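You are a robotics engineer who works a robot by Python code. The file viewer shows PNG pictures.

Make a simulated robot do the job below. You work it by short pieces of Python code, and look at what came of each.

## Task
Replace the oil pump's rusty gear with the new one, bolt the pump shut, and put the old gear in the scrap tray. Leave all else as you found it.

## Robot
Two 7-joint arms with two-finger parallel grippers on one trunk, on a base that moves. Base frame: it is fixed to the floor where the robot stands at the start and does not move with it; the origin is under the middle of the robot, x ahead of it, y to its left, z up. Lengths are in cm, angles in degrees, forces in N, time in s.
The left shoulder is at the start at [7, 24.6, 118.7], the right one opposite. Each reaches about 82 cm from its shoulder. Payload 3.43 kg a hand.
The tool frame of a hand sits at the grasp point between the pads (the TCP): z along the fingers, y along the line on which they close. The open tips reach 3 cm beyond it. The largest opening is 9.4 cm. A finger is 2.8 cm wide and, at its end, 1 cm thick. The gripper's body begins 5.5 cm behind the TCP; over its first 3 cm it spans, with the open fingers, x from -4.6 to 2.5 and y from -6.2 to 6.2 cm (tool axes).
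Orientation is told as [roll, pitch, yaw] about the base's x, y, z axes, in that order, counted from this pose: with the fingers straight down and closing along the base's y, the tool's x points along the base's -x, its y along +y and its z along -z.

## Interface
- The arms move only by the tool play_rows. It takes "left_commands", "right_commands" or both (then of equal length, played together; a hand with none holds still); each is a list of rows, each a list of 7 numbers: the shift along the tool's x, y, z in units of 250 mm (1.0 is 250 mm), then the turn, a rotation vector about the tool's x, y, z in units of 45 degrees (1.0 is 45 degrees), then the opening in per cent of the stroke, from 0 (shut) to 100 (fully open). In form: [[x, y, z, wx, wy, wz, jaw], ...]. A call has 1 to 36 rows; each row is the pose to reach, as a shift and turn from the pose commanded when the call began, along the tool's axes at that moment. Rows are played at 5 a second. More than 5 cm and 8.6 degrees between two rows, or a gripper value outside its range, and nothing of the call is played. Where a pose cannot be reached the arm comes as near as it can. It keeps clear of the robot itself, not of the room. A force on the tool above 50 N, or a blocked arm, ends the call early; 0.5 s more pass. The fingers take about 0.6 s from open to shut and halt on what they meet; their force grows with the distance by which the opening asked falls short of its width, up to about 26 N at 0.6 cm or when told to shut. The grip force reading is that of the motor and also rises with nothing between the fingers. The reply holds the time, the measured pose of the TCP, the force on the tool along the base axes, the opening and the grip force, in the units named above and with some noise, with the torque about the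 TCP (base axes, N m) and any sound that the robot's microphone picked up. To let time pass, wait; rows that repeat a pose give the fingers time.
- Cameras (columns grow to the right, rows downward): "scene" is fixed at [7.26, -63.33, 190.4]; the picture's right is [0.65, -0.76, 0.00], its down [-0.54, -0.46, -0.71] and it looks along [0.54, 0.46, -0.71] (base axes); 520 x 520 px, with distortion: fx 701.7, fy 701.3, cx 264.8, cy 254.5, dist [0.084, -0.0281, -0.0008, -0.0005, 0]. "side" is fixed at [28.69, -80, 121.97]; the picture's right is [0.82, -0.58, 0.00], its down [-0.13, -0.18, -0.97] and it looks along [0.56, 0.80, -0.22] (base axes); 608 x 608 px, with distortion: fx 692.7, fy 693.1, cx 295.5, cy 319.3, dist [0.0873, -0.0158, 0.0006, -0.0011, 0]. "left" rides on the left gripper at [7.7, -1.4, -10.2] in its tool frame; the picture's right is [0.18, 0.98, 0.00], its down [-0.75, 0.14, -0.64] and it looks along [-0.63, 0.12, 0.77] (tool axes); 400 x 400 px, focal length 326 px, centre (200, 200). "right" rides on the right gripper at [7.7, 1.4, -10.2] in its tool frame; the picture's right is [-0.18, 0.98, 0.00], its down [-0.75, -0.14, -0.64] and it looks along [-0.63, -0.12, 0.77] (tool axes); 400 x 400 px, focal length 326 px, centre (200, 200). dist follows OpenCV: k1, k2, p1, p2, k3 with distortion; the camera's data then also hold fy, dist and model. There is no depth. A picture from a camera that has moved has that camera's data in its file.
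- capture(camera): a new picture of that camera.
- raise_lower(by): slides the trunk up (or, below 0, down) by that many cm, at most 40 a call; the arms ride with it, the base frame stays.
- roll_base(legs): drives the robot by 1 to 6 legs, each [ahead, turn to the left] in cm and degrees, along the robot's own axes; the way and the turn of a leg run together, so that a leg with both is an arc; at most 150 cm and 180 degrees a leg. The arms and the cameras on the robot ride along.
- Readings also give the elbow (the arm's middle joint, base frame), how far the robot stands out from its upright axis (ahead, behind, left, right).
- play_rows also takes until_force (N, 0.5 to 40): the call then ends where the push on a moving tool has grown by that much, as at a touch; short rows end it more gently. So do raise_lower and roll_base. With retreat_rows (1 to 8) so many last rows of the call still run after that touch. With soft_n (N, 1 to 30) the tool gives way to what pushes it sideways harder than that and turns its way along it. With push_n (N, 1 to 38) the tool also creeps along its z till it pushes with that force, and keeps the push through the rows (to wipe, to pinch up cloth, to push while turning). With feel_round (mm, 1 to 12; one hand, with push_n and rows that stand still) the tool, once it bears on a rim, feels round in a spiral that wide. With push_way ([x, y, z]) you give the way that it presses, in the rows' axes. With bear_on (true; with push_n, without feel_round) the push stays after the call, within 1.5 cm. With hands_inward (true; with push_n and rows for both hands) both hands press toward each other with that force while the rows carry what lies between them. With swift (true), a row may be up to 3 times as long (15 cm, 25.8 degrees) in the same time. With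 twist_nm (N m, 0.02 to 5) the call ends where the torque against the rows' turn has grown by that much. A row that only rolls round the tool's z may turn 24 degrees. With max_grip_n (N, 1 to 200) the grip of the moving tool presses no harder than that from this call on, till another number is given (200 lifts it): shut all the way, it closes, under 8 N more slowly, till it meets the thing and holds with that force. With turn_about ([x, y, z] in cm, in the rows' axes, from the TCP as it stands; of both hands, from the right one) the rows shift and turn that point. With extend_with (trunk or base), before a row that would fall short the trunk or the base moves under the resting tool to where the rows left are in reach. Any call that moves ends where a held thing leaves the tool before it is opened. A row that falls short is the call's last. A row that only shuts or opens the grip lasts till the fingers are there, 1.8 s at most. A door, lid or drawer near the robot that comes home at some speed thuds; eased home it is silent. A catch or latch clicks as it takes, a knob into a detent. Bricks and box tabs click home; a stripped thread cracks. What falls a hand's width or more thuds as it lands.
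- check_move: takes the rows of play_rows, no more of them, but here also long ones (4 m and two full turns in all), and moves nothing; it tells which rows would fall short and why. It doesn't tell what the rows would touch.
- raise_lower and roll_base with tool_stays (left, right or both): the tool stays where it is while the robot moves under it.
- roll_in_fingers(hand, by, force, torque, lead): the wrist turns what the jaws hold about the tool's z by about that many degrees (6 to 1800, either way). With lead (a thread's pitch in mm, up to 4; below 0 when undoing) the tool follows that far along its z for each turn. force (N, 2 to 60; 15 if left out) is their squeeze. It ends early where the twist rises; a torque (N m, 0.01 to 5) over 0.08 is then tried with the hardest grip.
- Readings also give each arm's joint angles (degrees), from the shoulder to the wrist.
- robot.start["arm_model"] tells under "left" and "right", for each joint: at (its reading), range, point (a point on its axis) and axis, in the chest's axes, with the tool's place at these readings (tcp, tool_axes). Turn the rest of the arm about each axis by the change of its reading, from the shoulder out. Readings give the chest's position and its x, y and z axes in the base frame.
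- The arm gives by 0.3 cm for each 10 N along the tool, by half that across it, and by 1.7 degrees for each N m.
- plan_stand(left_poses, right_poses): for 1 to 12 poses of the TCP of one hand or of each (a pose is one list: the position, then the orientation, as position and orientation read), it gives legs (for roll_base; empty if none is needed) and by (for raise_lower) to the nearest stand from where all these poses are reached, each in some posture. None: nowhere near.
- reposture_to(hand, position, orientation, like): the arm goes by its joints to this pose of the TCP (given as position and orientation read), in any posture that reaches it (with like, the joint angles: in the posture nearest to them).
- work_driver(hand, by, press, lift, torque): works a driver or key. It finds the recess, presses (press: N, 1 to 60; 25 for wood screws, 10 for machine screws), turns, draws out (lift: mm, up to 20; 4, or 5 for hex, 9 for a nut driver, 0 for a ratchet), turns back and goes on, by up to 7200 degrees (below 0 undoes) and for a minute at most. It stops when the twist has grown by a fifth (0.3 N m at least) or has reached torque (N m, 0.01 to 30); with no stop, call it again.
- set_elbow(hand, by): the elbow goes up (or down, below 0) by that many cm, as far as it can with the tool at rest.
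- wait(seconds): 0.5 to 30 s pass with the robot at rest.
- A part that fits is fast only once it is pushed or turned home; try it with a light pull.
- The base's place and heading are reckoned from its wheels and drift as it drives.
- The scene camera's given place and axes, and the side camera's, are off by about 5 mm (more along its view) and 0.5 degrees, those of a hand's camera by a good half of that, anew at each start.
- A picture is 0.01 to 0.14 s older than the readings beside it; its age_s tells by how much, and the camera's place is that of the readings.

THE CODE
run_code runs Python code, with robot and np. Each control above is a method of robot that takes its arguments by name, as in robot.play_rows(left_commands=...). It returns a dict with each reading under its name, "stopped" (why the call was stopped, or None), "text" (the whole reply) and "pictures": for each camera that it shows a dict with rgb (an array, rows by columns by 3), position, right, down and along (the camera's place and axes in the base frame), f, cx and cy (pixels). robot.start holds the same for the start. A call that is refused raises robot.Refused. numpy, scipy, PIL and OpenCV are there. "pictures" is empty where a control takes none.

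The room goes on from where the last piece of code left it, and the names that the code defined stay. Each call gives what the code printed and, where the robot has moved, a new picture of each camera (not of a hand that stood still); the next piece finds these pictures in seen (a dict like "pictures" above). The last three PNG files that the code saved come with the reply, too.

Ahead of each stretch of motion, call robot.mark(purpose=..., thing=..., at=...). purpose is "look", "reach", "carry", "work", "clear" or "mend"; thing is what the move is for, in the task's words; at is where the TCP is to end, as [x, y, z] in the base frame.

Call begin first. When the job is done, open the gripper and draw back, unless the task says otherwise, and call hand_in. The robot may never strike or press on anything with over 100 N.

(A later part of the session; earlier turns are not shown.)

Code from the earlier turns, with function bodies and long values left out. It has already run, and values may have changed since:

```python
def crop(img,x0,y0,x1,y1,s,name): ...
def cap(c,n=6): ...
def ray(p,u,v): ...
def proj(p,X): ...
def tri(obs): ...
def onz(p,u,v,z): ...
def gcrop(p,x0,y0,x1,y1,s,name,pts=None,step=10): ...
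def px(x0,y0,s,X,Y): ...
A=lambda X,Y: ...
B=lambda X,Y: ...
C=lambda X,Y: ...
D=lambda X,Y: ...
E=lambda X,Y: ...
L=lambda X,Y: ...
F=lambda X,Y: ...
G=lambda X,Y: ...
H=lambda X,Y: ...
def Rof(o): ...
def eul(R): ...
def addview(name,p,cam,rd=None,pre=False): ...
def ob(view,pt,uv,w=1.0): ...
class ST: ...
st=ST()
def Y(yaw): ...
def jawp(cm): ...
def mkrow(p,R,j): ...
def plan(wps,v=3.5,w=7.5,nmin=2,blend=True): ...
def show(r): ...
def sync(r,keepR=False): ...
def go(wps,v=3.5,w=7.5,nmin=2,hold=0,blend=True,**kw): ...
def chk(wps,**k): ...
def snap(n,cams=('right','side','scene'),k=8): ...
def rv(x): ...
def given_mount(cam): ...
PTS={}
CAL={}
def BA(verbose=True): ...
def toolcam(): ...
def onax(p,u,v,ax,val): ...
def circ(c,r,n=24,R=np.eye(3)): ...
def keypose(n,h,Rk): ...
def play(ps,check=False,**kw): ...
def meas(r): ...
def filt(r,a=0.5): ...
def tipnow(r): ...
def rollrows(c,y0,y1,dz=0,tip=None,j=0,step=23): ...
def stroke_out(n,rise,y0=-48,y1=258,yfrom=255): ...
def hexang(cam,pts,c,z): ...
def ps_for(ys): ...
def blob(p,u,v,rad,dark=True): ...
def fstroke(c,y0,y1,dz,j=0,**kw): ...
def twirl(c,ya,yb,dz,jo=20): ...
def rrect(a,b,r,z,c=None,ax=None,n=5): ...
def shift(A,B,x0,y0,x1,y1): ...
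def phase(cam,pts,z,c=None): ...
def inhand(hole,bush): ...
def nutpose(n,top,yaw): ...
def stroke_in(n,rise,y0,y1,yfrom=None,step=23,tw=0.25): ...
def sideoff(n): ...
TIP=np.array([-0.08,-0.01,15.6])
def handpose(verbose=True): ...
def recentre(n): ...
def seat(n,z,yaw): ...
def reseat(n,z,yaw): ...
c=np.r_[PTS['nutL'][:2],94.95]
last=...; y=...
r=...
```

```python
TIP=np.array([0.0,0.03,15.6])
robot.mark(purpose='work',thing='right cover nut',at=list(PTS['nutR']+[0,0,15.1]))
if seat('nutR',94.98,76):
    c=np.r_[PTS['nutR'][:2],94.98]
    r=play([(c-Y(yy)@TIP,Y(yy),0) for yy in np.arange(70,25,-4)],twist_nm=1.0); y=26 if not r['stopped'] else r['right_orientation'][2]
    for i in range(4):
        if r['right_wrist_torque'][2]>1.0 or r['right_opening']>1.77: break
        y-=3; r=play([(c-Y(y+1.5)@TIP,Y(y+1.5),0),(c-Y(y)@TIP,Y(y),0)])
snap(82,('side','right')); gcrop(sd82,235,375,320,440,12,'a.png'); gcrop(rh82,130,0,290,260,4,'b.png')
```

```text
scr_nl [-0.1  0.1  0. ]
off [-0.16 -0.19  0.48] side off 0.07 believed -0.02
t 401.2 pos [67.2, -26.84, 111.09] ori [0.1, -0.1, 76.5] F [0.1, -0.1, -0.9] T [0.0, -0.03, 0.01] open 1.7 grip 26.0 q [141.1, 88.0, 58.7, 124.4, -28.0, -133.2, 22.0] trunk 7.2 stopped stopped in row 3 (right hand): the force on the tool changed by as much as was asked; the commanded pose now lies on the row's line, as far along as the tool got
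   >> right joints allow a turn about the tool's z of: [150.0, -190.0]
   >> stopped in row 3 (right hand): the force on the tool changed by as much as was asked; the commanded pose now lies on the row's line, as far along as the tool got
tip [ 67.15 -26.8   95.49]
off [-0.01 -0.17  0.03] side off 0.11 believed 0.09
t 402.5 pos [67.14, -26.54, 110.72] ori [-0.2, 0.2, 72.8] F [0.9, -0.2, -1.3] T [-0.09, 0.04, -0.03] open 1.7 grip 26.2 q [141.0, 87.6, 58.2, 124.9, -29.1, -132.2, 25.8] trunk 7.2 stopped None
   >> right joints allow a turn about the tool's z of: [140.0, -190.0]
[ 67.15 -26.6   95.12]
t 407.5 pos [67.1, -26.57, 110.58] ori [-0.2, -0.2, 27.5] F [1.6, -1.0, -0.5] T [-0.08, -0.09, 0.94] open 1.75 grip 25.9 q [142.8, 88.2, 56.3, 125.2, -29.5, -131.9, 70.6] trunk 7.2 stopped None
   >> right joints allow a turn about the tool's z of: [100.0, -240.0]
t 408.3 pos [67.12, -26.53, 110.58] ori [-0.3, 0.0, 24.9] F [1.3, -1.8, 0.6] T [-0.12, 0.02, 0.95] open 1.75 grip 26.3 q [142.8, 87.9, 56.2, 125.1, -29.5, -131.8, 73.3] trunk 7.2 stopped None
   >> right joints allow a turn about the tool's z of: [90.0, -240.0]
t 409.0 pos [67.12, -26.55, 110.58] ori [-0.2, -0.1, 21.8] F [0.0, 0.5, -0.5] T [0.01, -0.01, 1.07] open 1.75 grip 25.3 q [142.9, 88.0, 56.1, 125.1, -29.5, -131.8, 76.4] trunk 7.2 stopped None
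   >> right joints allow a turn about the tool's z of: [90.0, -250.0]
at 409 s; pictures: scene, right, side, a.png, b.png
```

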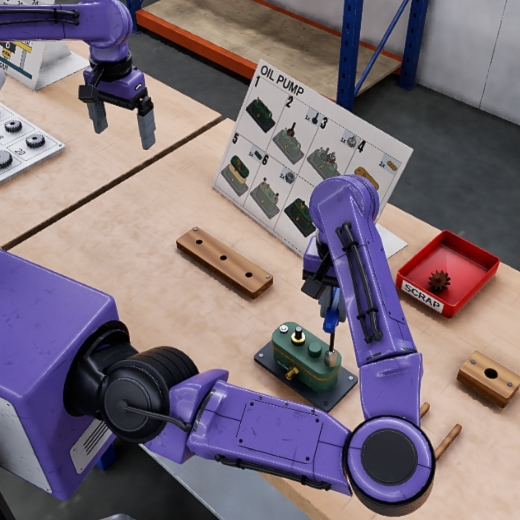

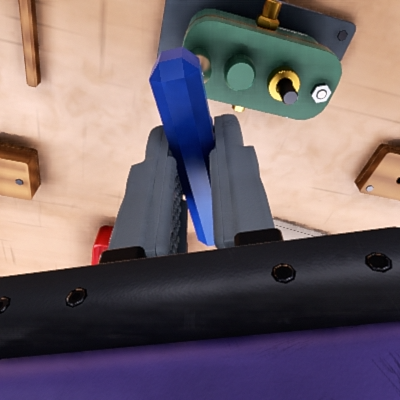

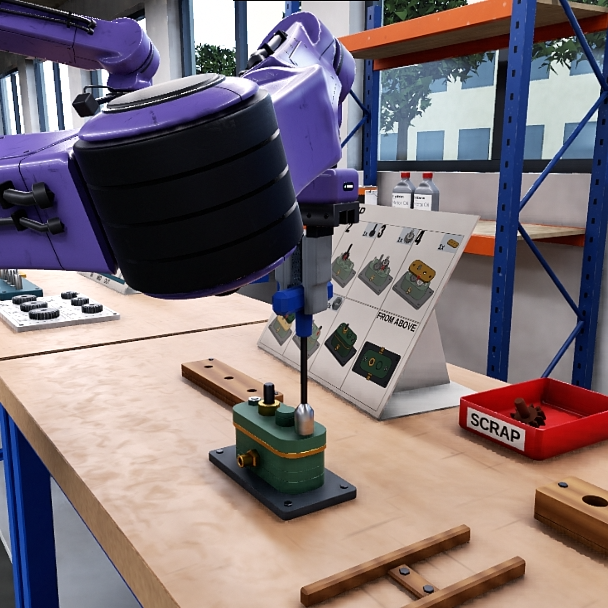

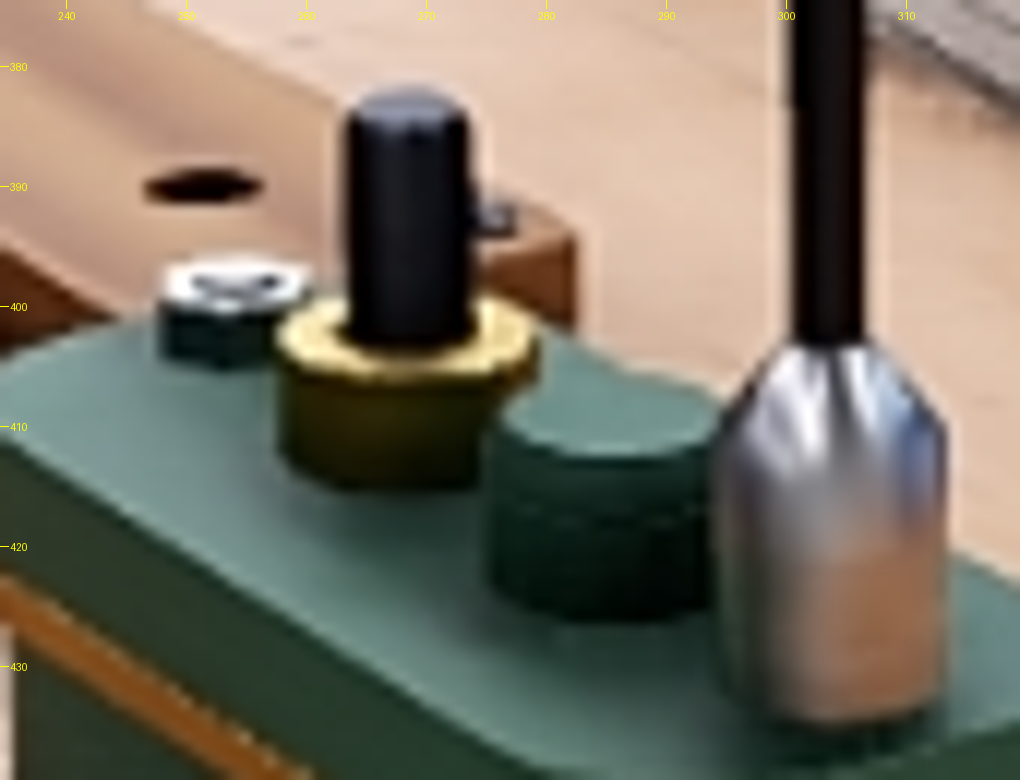

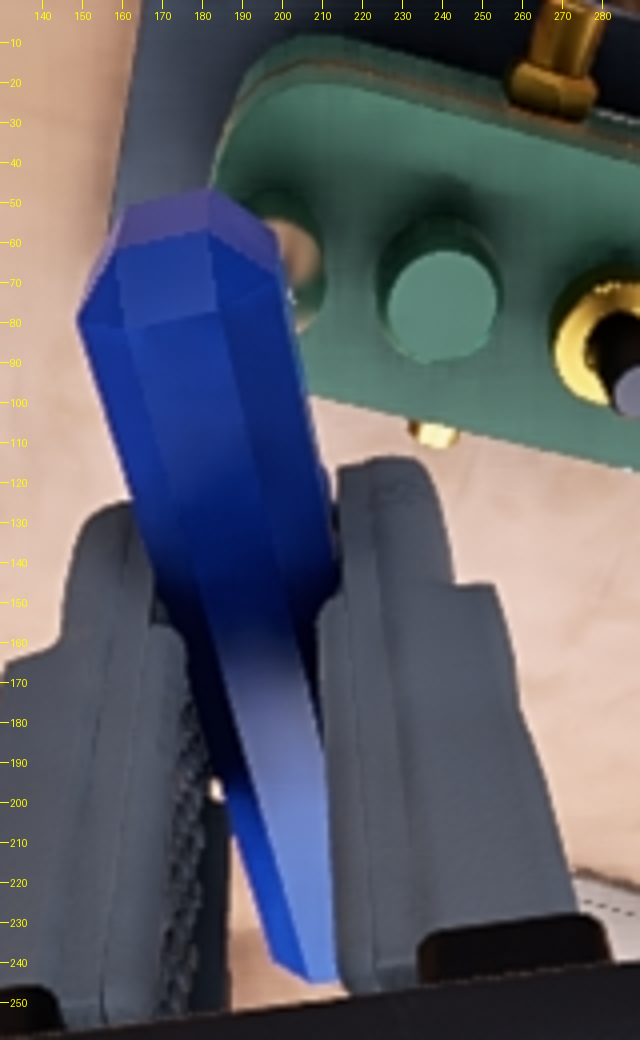

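```python
robot.mark(purpose='carry',thing='nut driver back to its block',at=[85.25,-47.35,104.05])
r=play([(c-Y(25)@TIP,Y(25),0),(c+[0,0,0.3]-Y(26)@TIP,Y(26),0),(c+[0,0,1.2]-Y(26)@TIP,Y(26),0)]); filt(r,0.5)
assert not r['stopped'] and abs(r['right_opening']-1.73)<0.06
HOLE=PTS['keyhole'].copy(); Rk=Y(87.4); print(HOLE)
p=st.pos.copy(); tgt=HOLE+[0,0,0.7]-Rk@TIP
r=go([(p+[0.3,-0.3,2],Y(32),0),(tgt+[-1,1.2,4],Rk,0),(tgt,None,0)],v=3.0); print(tipnow(r))
snap(83)
ob('rh83','keyscrew2',blob(rh83,188,12,6)); BA(False); pos,R=CAL['rh83']['T']; tip=pos+R@TIP; print(tip,PTS['keyhole'])
W=np.r_[circ(tip,0.96),circ(PTS['keyhole'],1.1)]
gcrop(CAL['sd83'],560,450,608,520,12,'a.png',W); gcrop(CAL['rh83'],170,20,240,90,10,'b.png',W); gcrop(sd83,200,350,365,525,6,'c.png')
```

```text
t 410.1 pos [67.11, -26.63, 111.67] ori [-0.2, -0.2, 25.9] F [-0.2, -1.0, -1.3] T [0.0, 0.02, 0.02] open 1.73 grip 25.9 q [144.0, 87.3, 56.7, 124.3, -26.9, -133.7, 73.5] trunk 7.2 stopped None
   >> right joints allow a turn about the tool's z of: [100.0, -240.0]
[ 85.26403792 -47.35743968  90.95497024]
t 413.0 pos [85.14, -47.34, 107.26] ori [0.1, 0.1, 87.0] F [0.0, 0.2, -0.6] T [0.03, 0.0, 0.0] open 1.73 grip 25.7 q [117.3, 69.5, 63.7, 60.5, -43.4, -115.3, -47.8] trunk 7.2 stopped None
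   >> right joints allow a turn about the tool's z of: [230.0, -130.0]
[ 85.08 -47.36  91.66]
[ 85.14659557 -47.39173094  91.62159882] [ 85.26111795 -47.3621143   90.95572854]
at 413 s; pictures: scene, right, side, a.png, b.png, c.png
```

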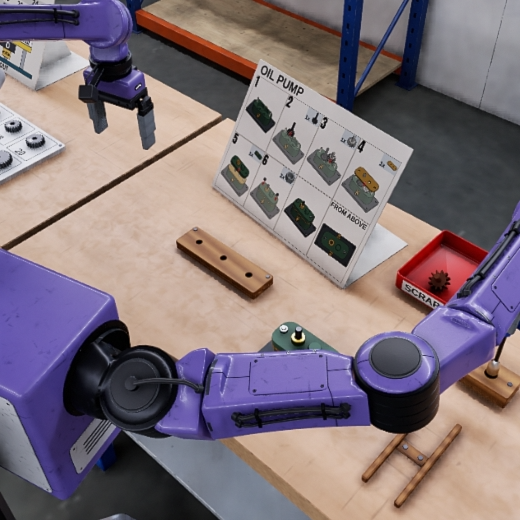

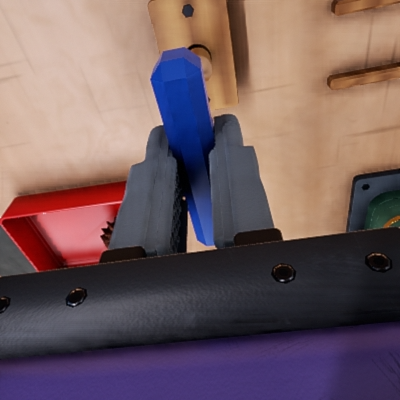

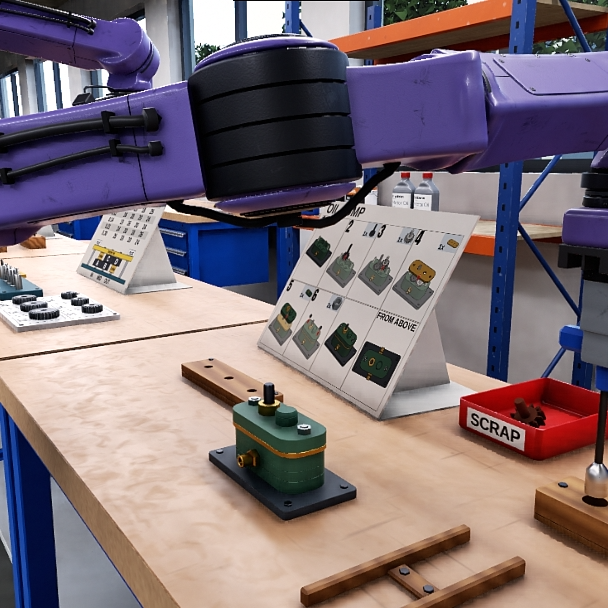

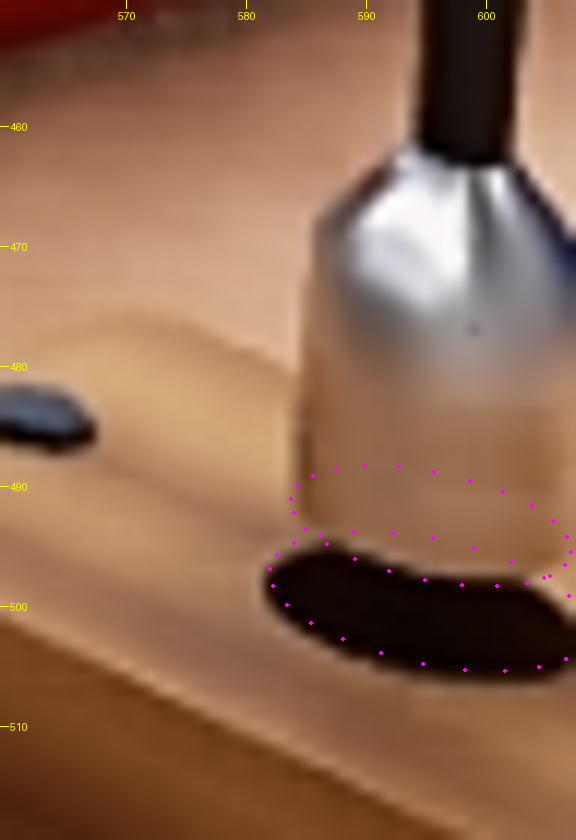

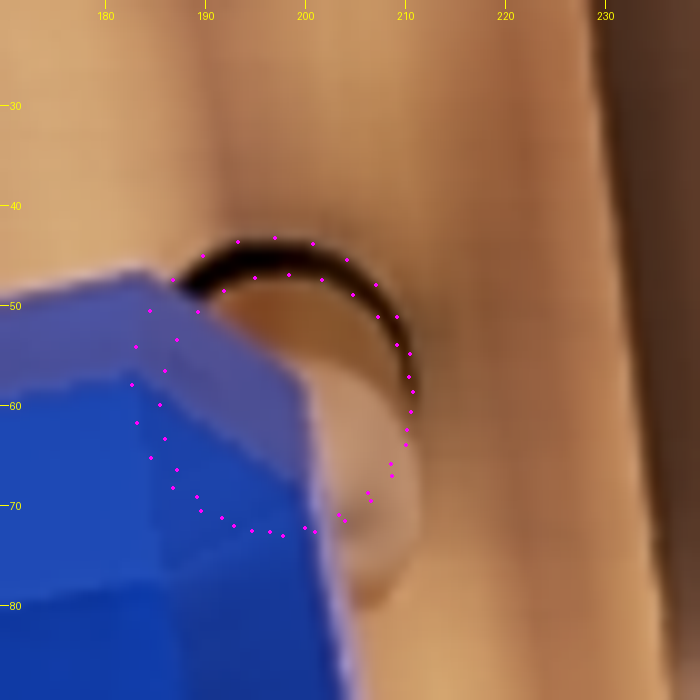

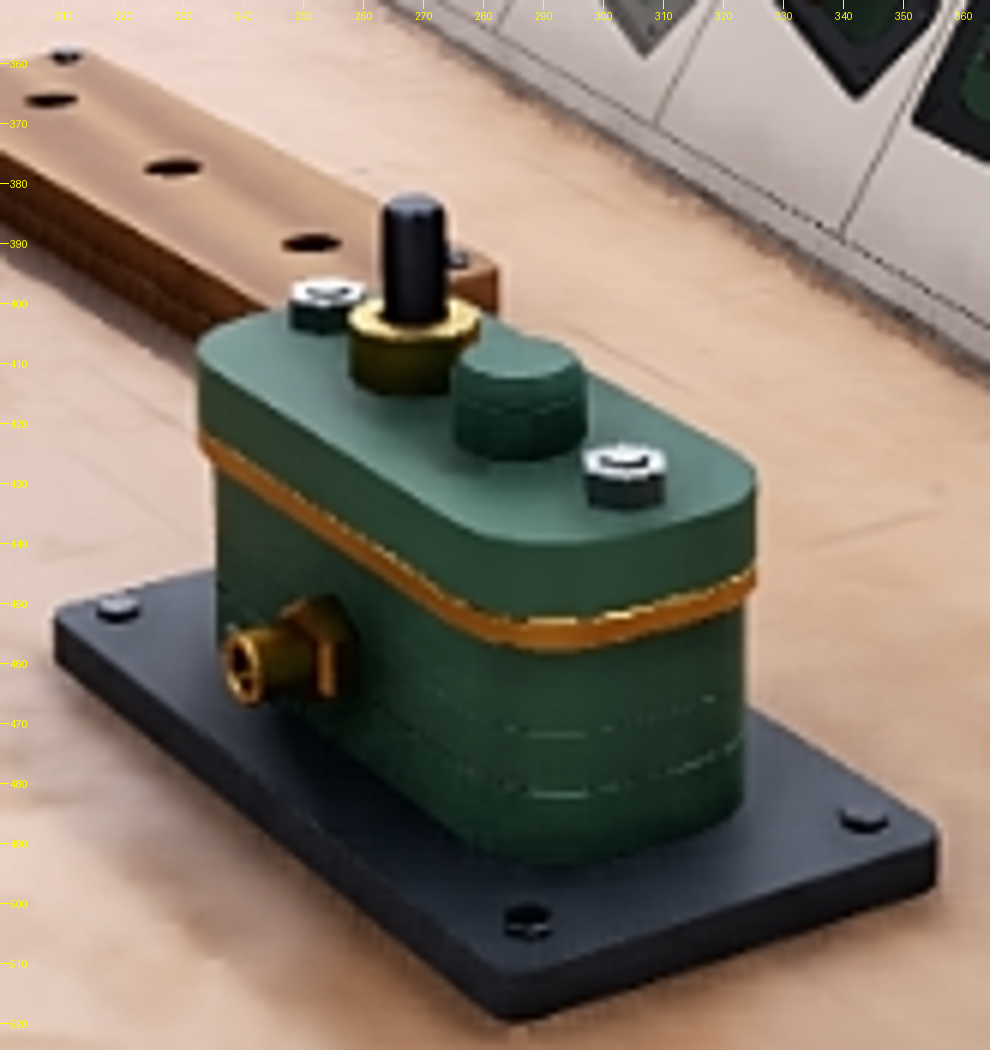

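```python
st.pos=pos.copy(); st.R=R.copy(); t0=HOLE-Rk@TIP+np.array([-0.03,0,0])
print(t0)
robot.mark(purpose='carry',thing='nut driver',at=[float(t0[0]),float(t0[1]),104.0])
r=go([(t0+np.array([0,0,0.4]),Rk,0),(np.r_[t0[:2],104.0],None,0)],v=0.6,until_force=5)
print(r['text'])
```

```text
[ 85.26400704 -47.35880057 106.55497024]
t 414.9 pos [85.3, -47.25, 104.05] ori [0.0, 0.0, 87.4] F [-0.8, -0.8, -0.7] T [-0.01, -0.02, 0.04] open 1.73 grip 25.8 q [114.3, 70.1, 62.5, 61.7, -45.6, -109.3, -51.0] trunk 7.2 stopped None
   >> right joints allow a turn about the tool's z of: [270.0, -120.0]
time: 414.9
left_position: [71.72, 24.02, 117.82]
left_orientation: [0.0, 0.0, 11.8]
left_ft_force: [0.5, 1.4, -0.4]
left_wrist_torque: [0.0, 0.01, 0.0]
left_opening: 9.38
left_grip_force: 0.2
left_joint angles: [145.3, 17.7, 41.3, 84.6, -6.5, -94.7, 66.0]
left_elbow: [40.96, 36.94, 140.81]
right_position: [85.3, -47.25, 104.05]
right_orientation: [0.0, 0.0, 87.4]
right_ft_force: [-0.8, -0.8, -0.7]
right_wrist_torque: [-0.01, -0.02, 0.04]
right_opening: 1.73
right_grip_force: 25.8
right_joint angles: [114.3, 70.1, 62.5, 61.7, -45.6, -109.3, -51.0]
right_elbow: [51.84, -45.11, 122.84]
right joints allow a turn about the tool's z of: [270.0, -120.0]
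trunk travel left (down, up): [-76.8, 7.2]
robot x, y, heading: [23.01, 1.12, 11.8]
stands out: [58.1, 27.2, 39.2, 69.8]
chest position: [23.01, 0.83, 118.9]
chest axes: [[0.9789, 0.2044, -0.0002], [-0.2044, 0.9789, 0.0003], [0.0003, -0.0003, 1.0]]
at 415 s; pictures: scene, right, side
```

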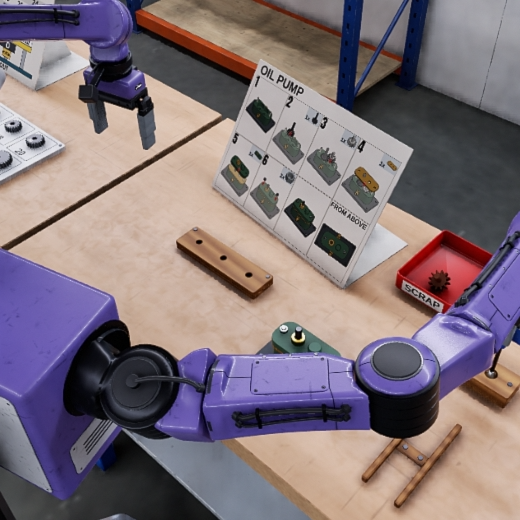

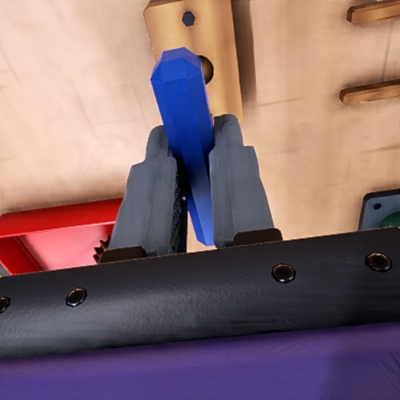

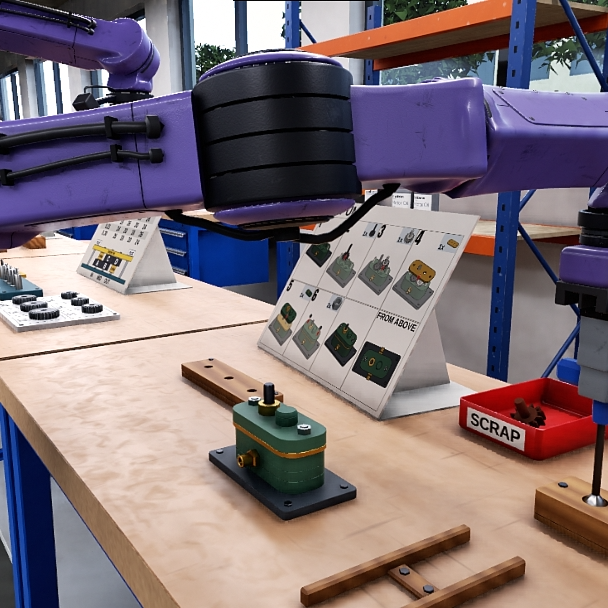

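```python
robot.mark(purpose='clear',thing='nut driver',at=[74,-42,117])
r=go([(st.pos,None,32)],nmin=1)
print(r['right_opening'], r['right_ft_force'])
p0=st.pos.copy()
r=go([(p0+np.array([0,0,6.0]),None,45),(np.array([80,-45,115.0]),None,80),(np.array([74,-42,117.0]),None,100)])
print(r['text'])
```

```text
t 415.8 pos [85.32, -47.27, 104.02] ori [0.0, 0.0, 87.4] F [-0.1, 0.3, 0.4] T [0.01, 0.02, 0.02] open 3.05 grip 0.0 q [114.2, 70.0, 62.4, 61.4, -45.5, -109.2, -51.1] trunk 7.2 stopped None
   >> right_mean force: [-0.07, -0.11, 0.11]
   >> right joints allow a turn about the tool's z of: [270.0, -120.0]
3.05 [-0.1, 0.3, 0.4]
t 417.8 pos [73.99, -41.89, 117.07] ori [-0.2, 0.0, 88.0] F [0.7, 0.3, -0.1] T [0.0, 0.0, 0.01] open 9.36 grip 0.1 q [147.4, 86.0, 57.9, 93.4, -20.3, -153.1, -4.3] trunk 7.2 stopped None
   >> right joints allow a turn about the tool's z of: [180.0, -170.0]
time: 417.8
left_position: [71.73, 24.02, 117.81]
left_orientation: [0.0, 0.0, 11.8]
left_ft_force: [-0.7, -0.4, -0.5]
left_wrist_torque: [0.03, -0.04, 0.02]
left_opening: 9.38
left_grip_force: 0.1
left_joint angles: [145.3, 17.7, 41.3, 84.6, -6.5, -94.7, 66.0]
left_elbow: [40.96, 36.94, 140.81]
right_position: [73.99, -41.89, 117.07]
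right_orientation: [-0.2, 0.0, 88.0]
right_ft_force: [0.7, 0.3, -0.1]
right_wrist_torque: [0.0, 0.0, 0.01]
right_opening: 9.36
right_grip_force: 0.1
right_joint angles: [147.4, 86.0, 57.9, 93.4, -20.3, -153.1, -4.3]
right_elbow: [44.23, -49.14, 122.21]
right joints allow a turn about the tool's z of: [180.0, -170.0]
trunk travel left (down, up): [-76.8, 7.2]
robot x, y, heading: [23.01, 1.12, 11.8]
stands out: [58.2, 27.2, 39.2, 62.3]
chest position: [23.02, 0.84, 118.89]
chest axes: [[0.9789, 0.2045, -0.0003], [-0.2045, 0.9789, 0.0003], [0.0004, -0.0002, 1.0]]
at 418 s; pictures: scene, right, side
```

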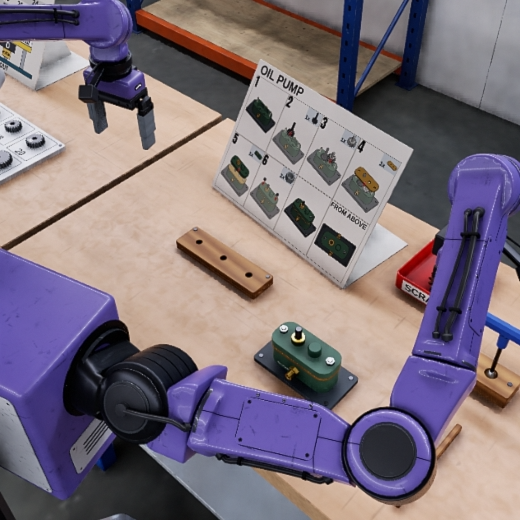

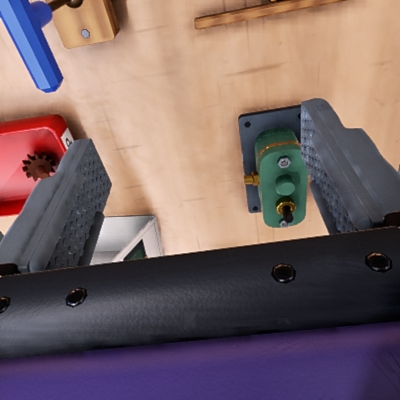

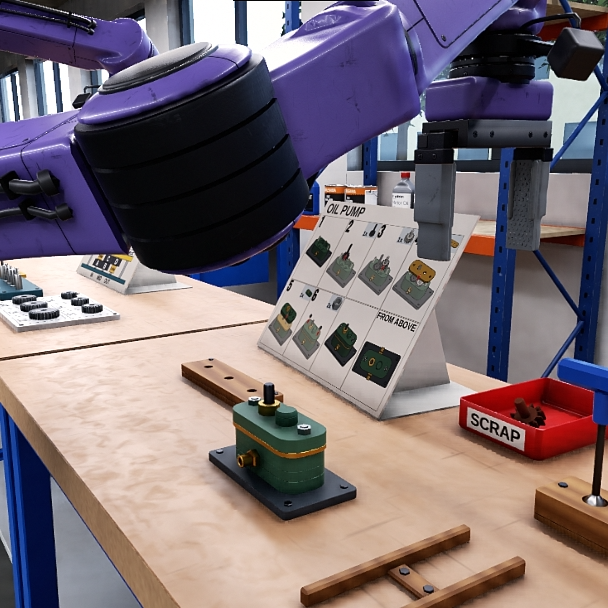

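```python
from PIL import Image
a=robot.start['pictures']['side']['rgb']; b=robot.capture(camera='side')['pictures']['side']['rgb']
def cr(x,box,s): 
    im=Image.fromarray(np.asarray(x).astype('uint8')).crop(box); return im.resize((im.width*s,im.height*s),Image.LANCZOS)
A=cr(a,(200,365,370,525),4);B=cr(b,(200,365,370,525),4)
o=Image.new('RGB',(A.width*2,A.height));o.paste(A,(0,0));o.paste(B,(A.width,0));o.save('fin1.png')
A=cr(a,(0,180,608,608),1);B=cr(b,(0,180,608,608),1)
o=Image.new('RGB',(A.width*2,A.height));o.paste(A,(0,0));o.paste(B,(A.width,0));o.save('fin2.png')
```

```text
at 418 s; pictures: fin1.png, fin2.png
```

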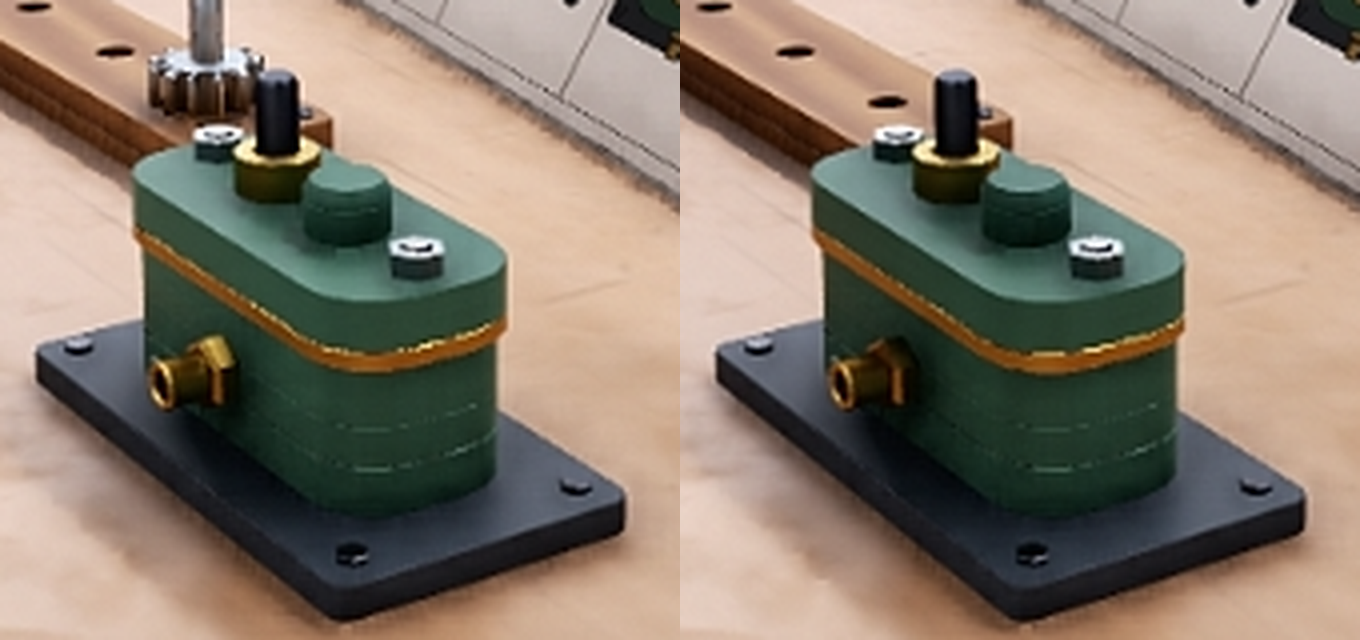

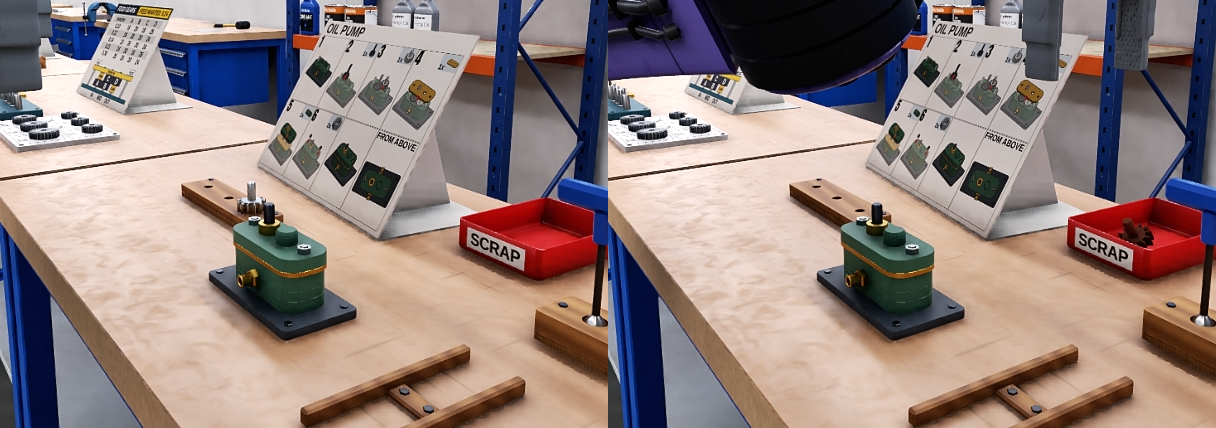

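Request:
hand_in()

```text
Handed in.
```

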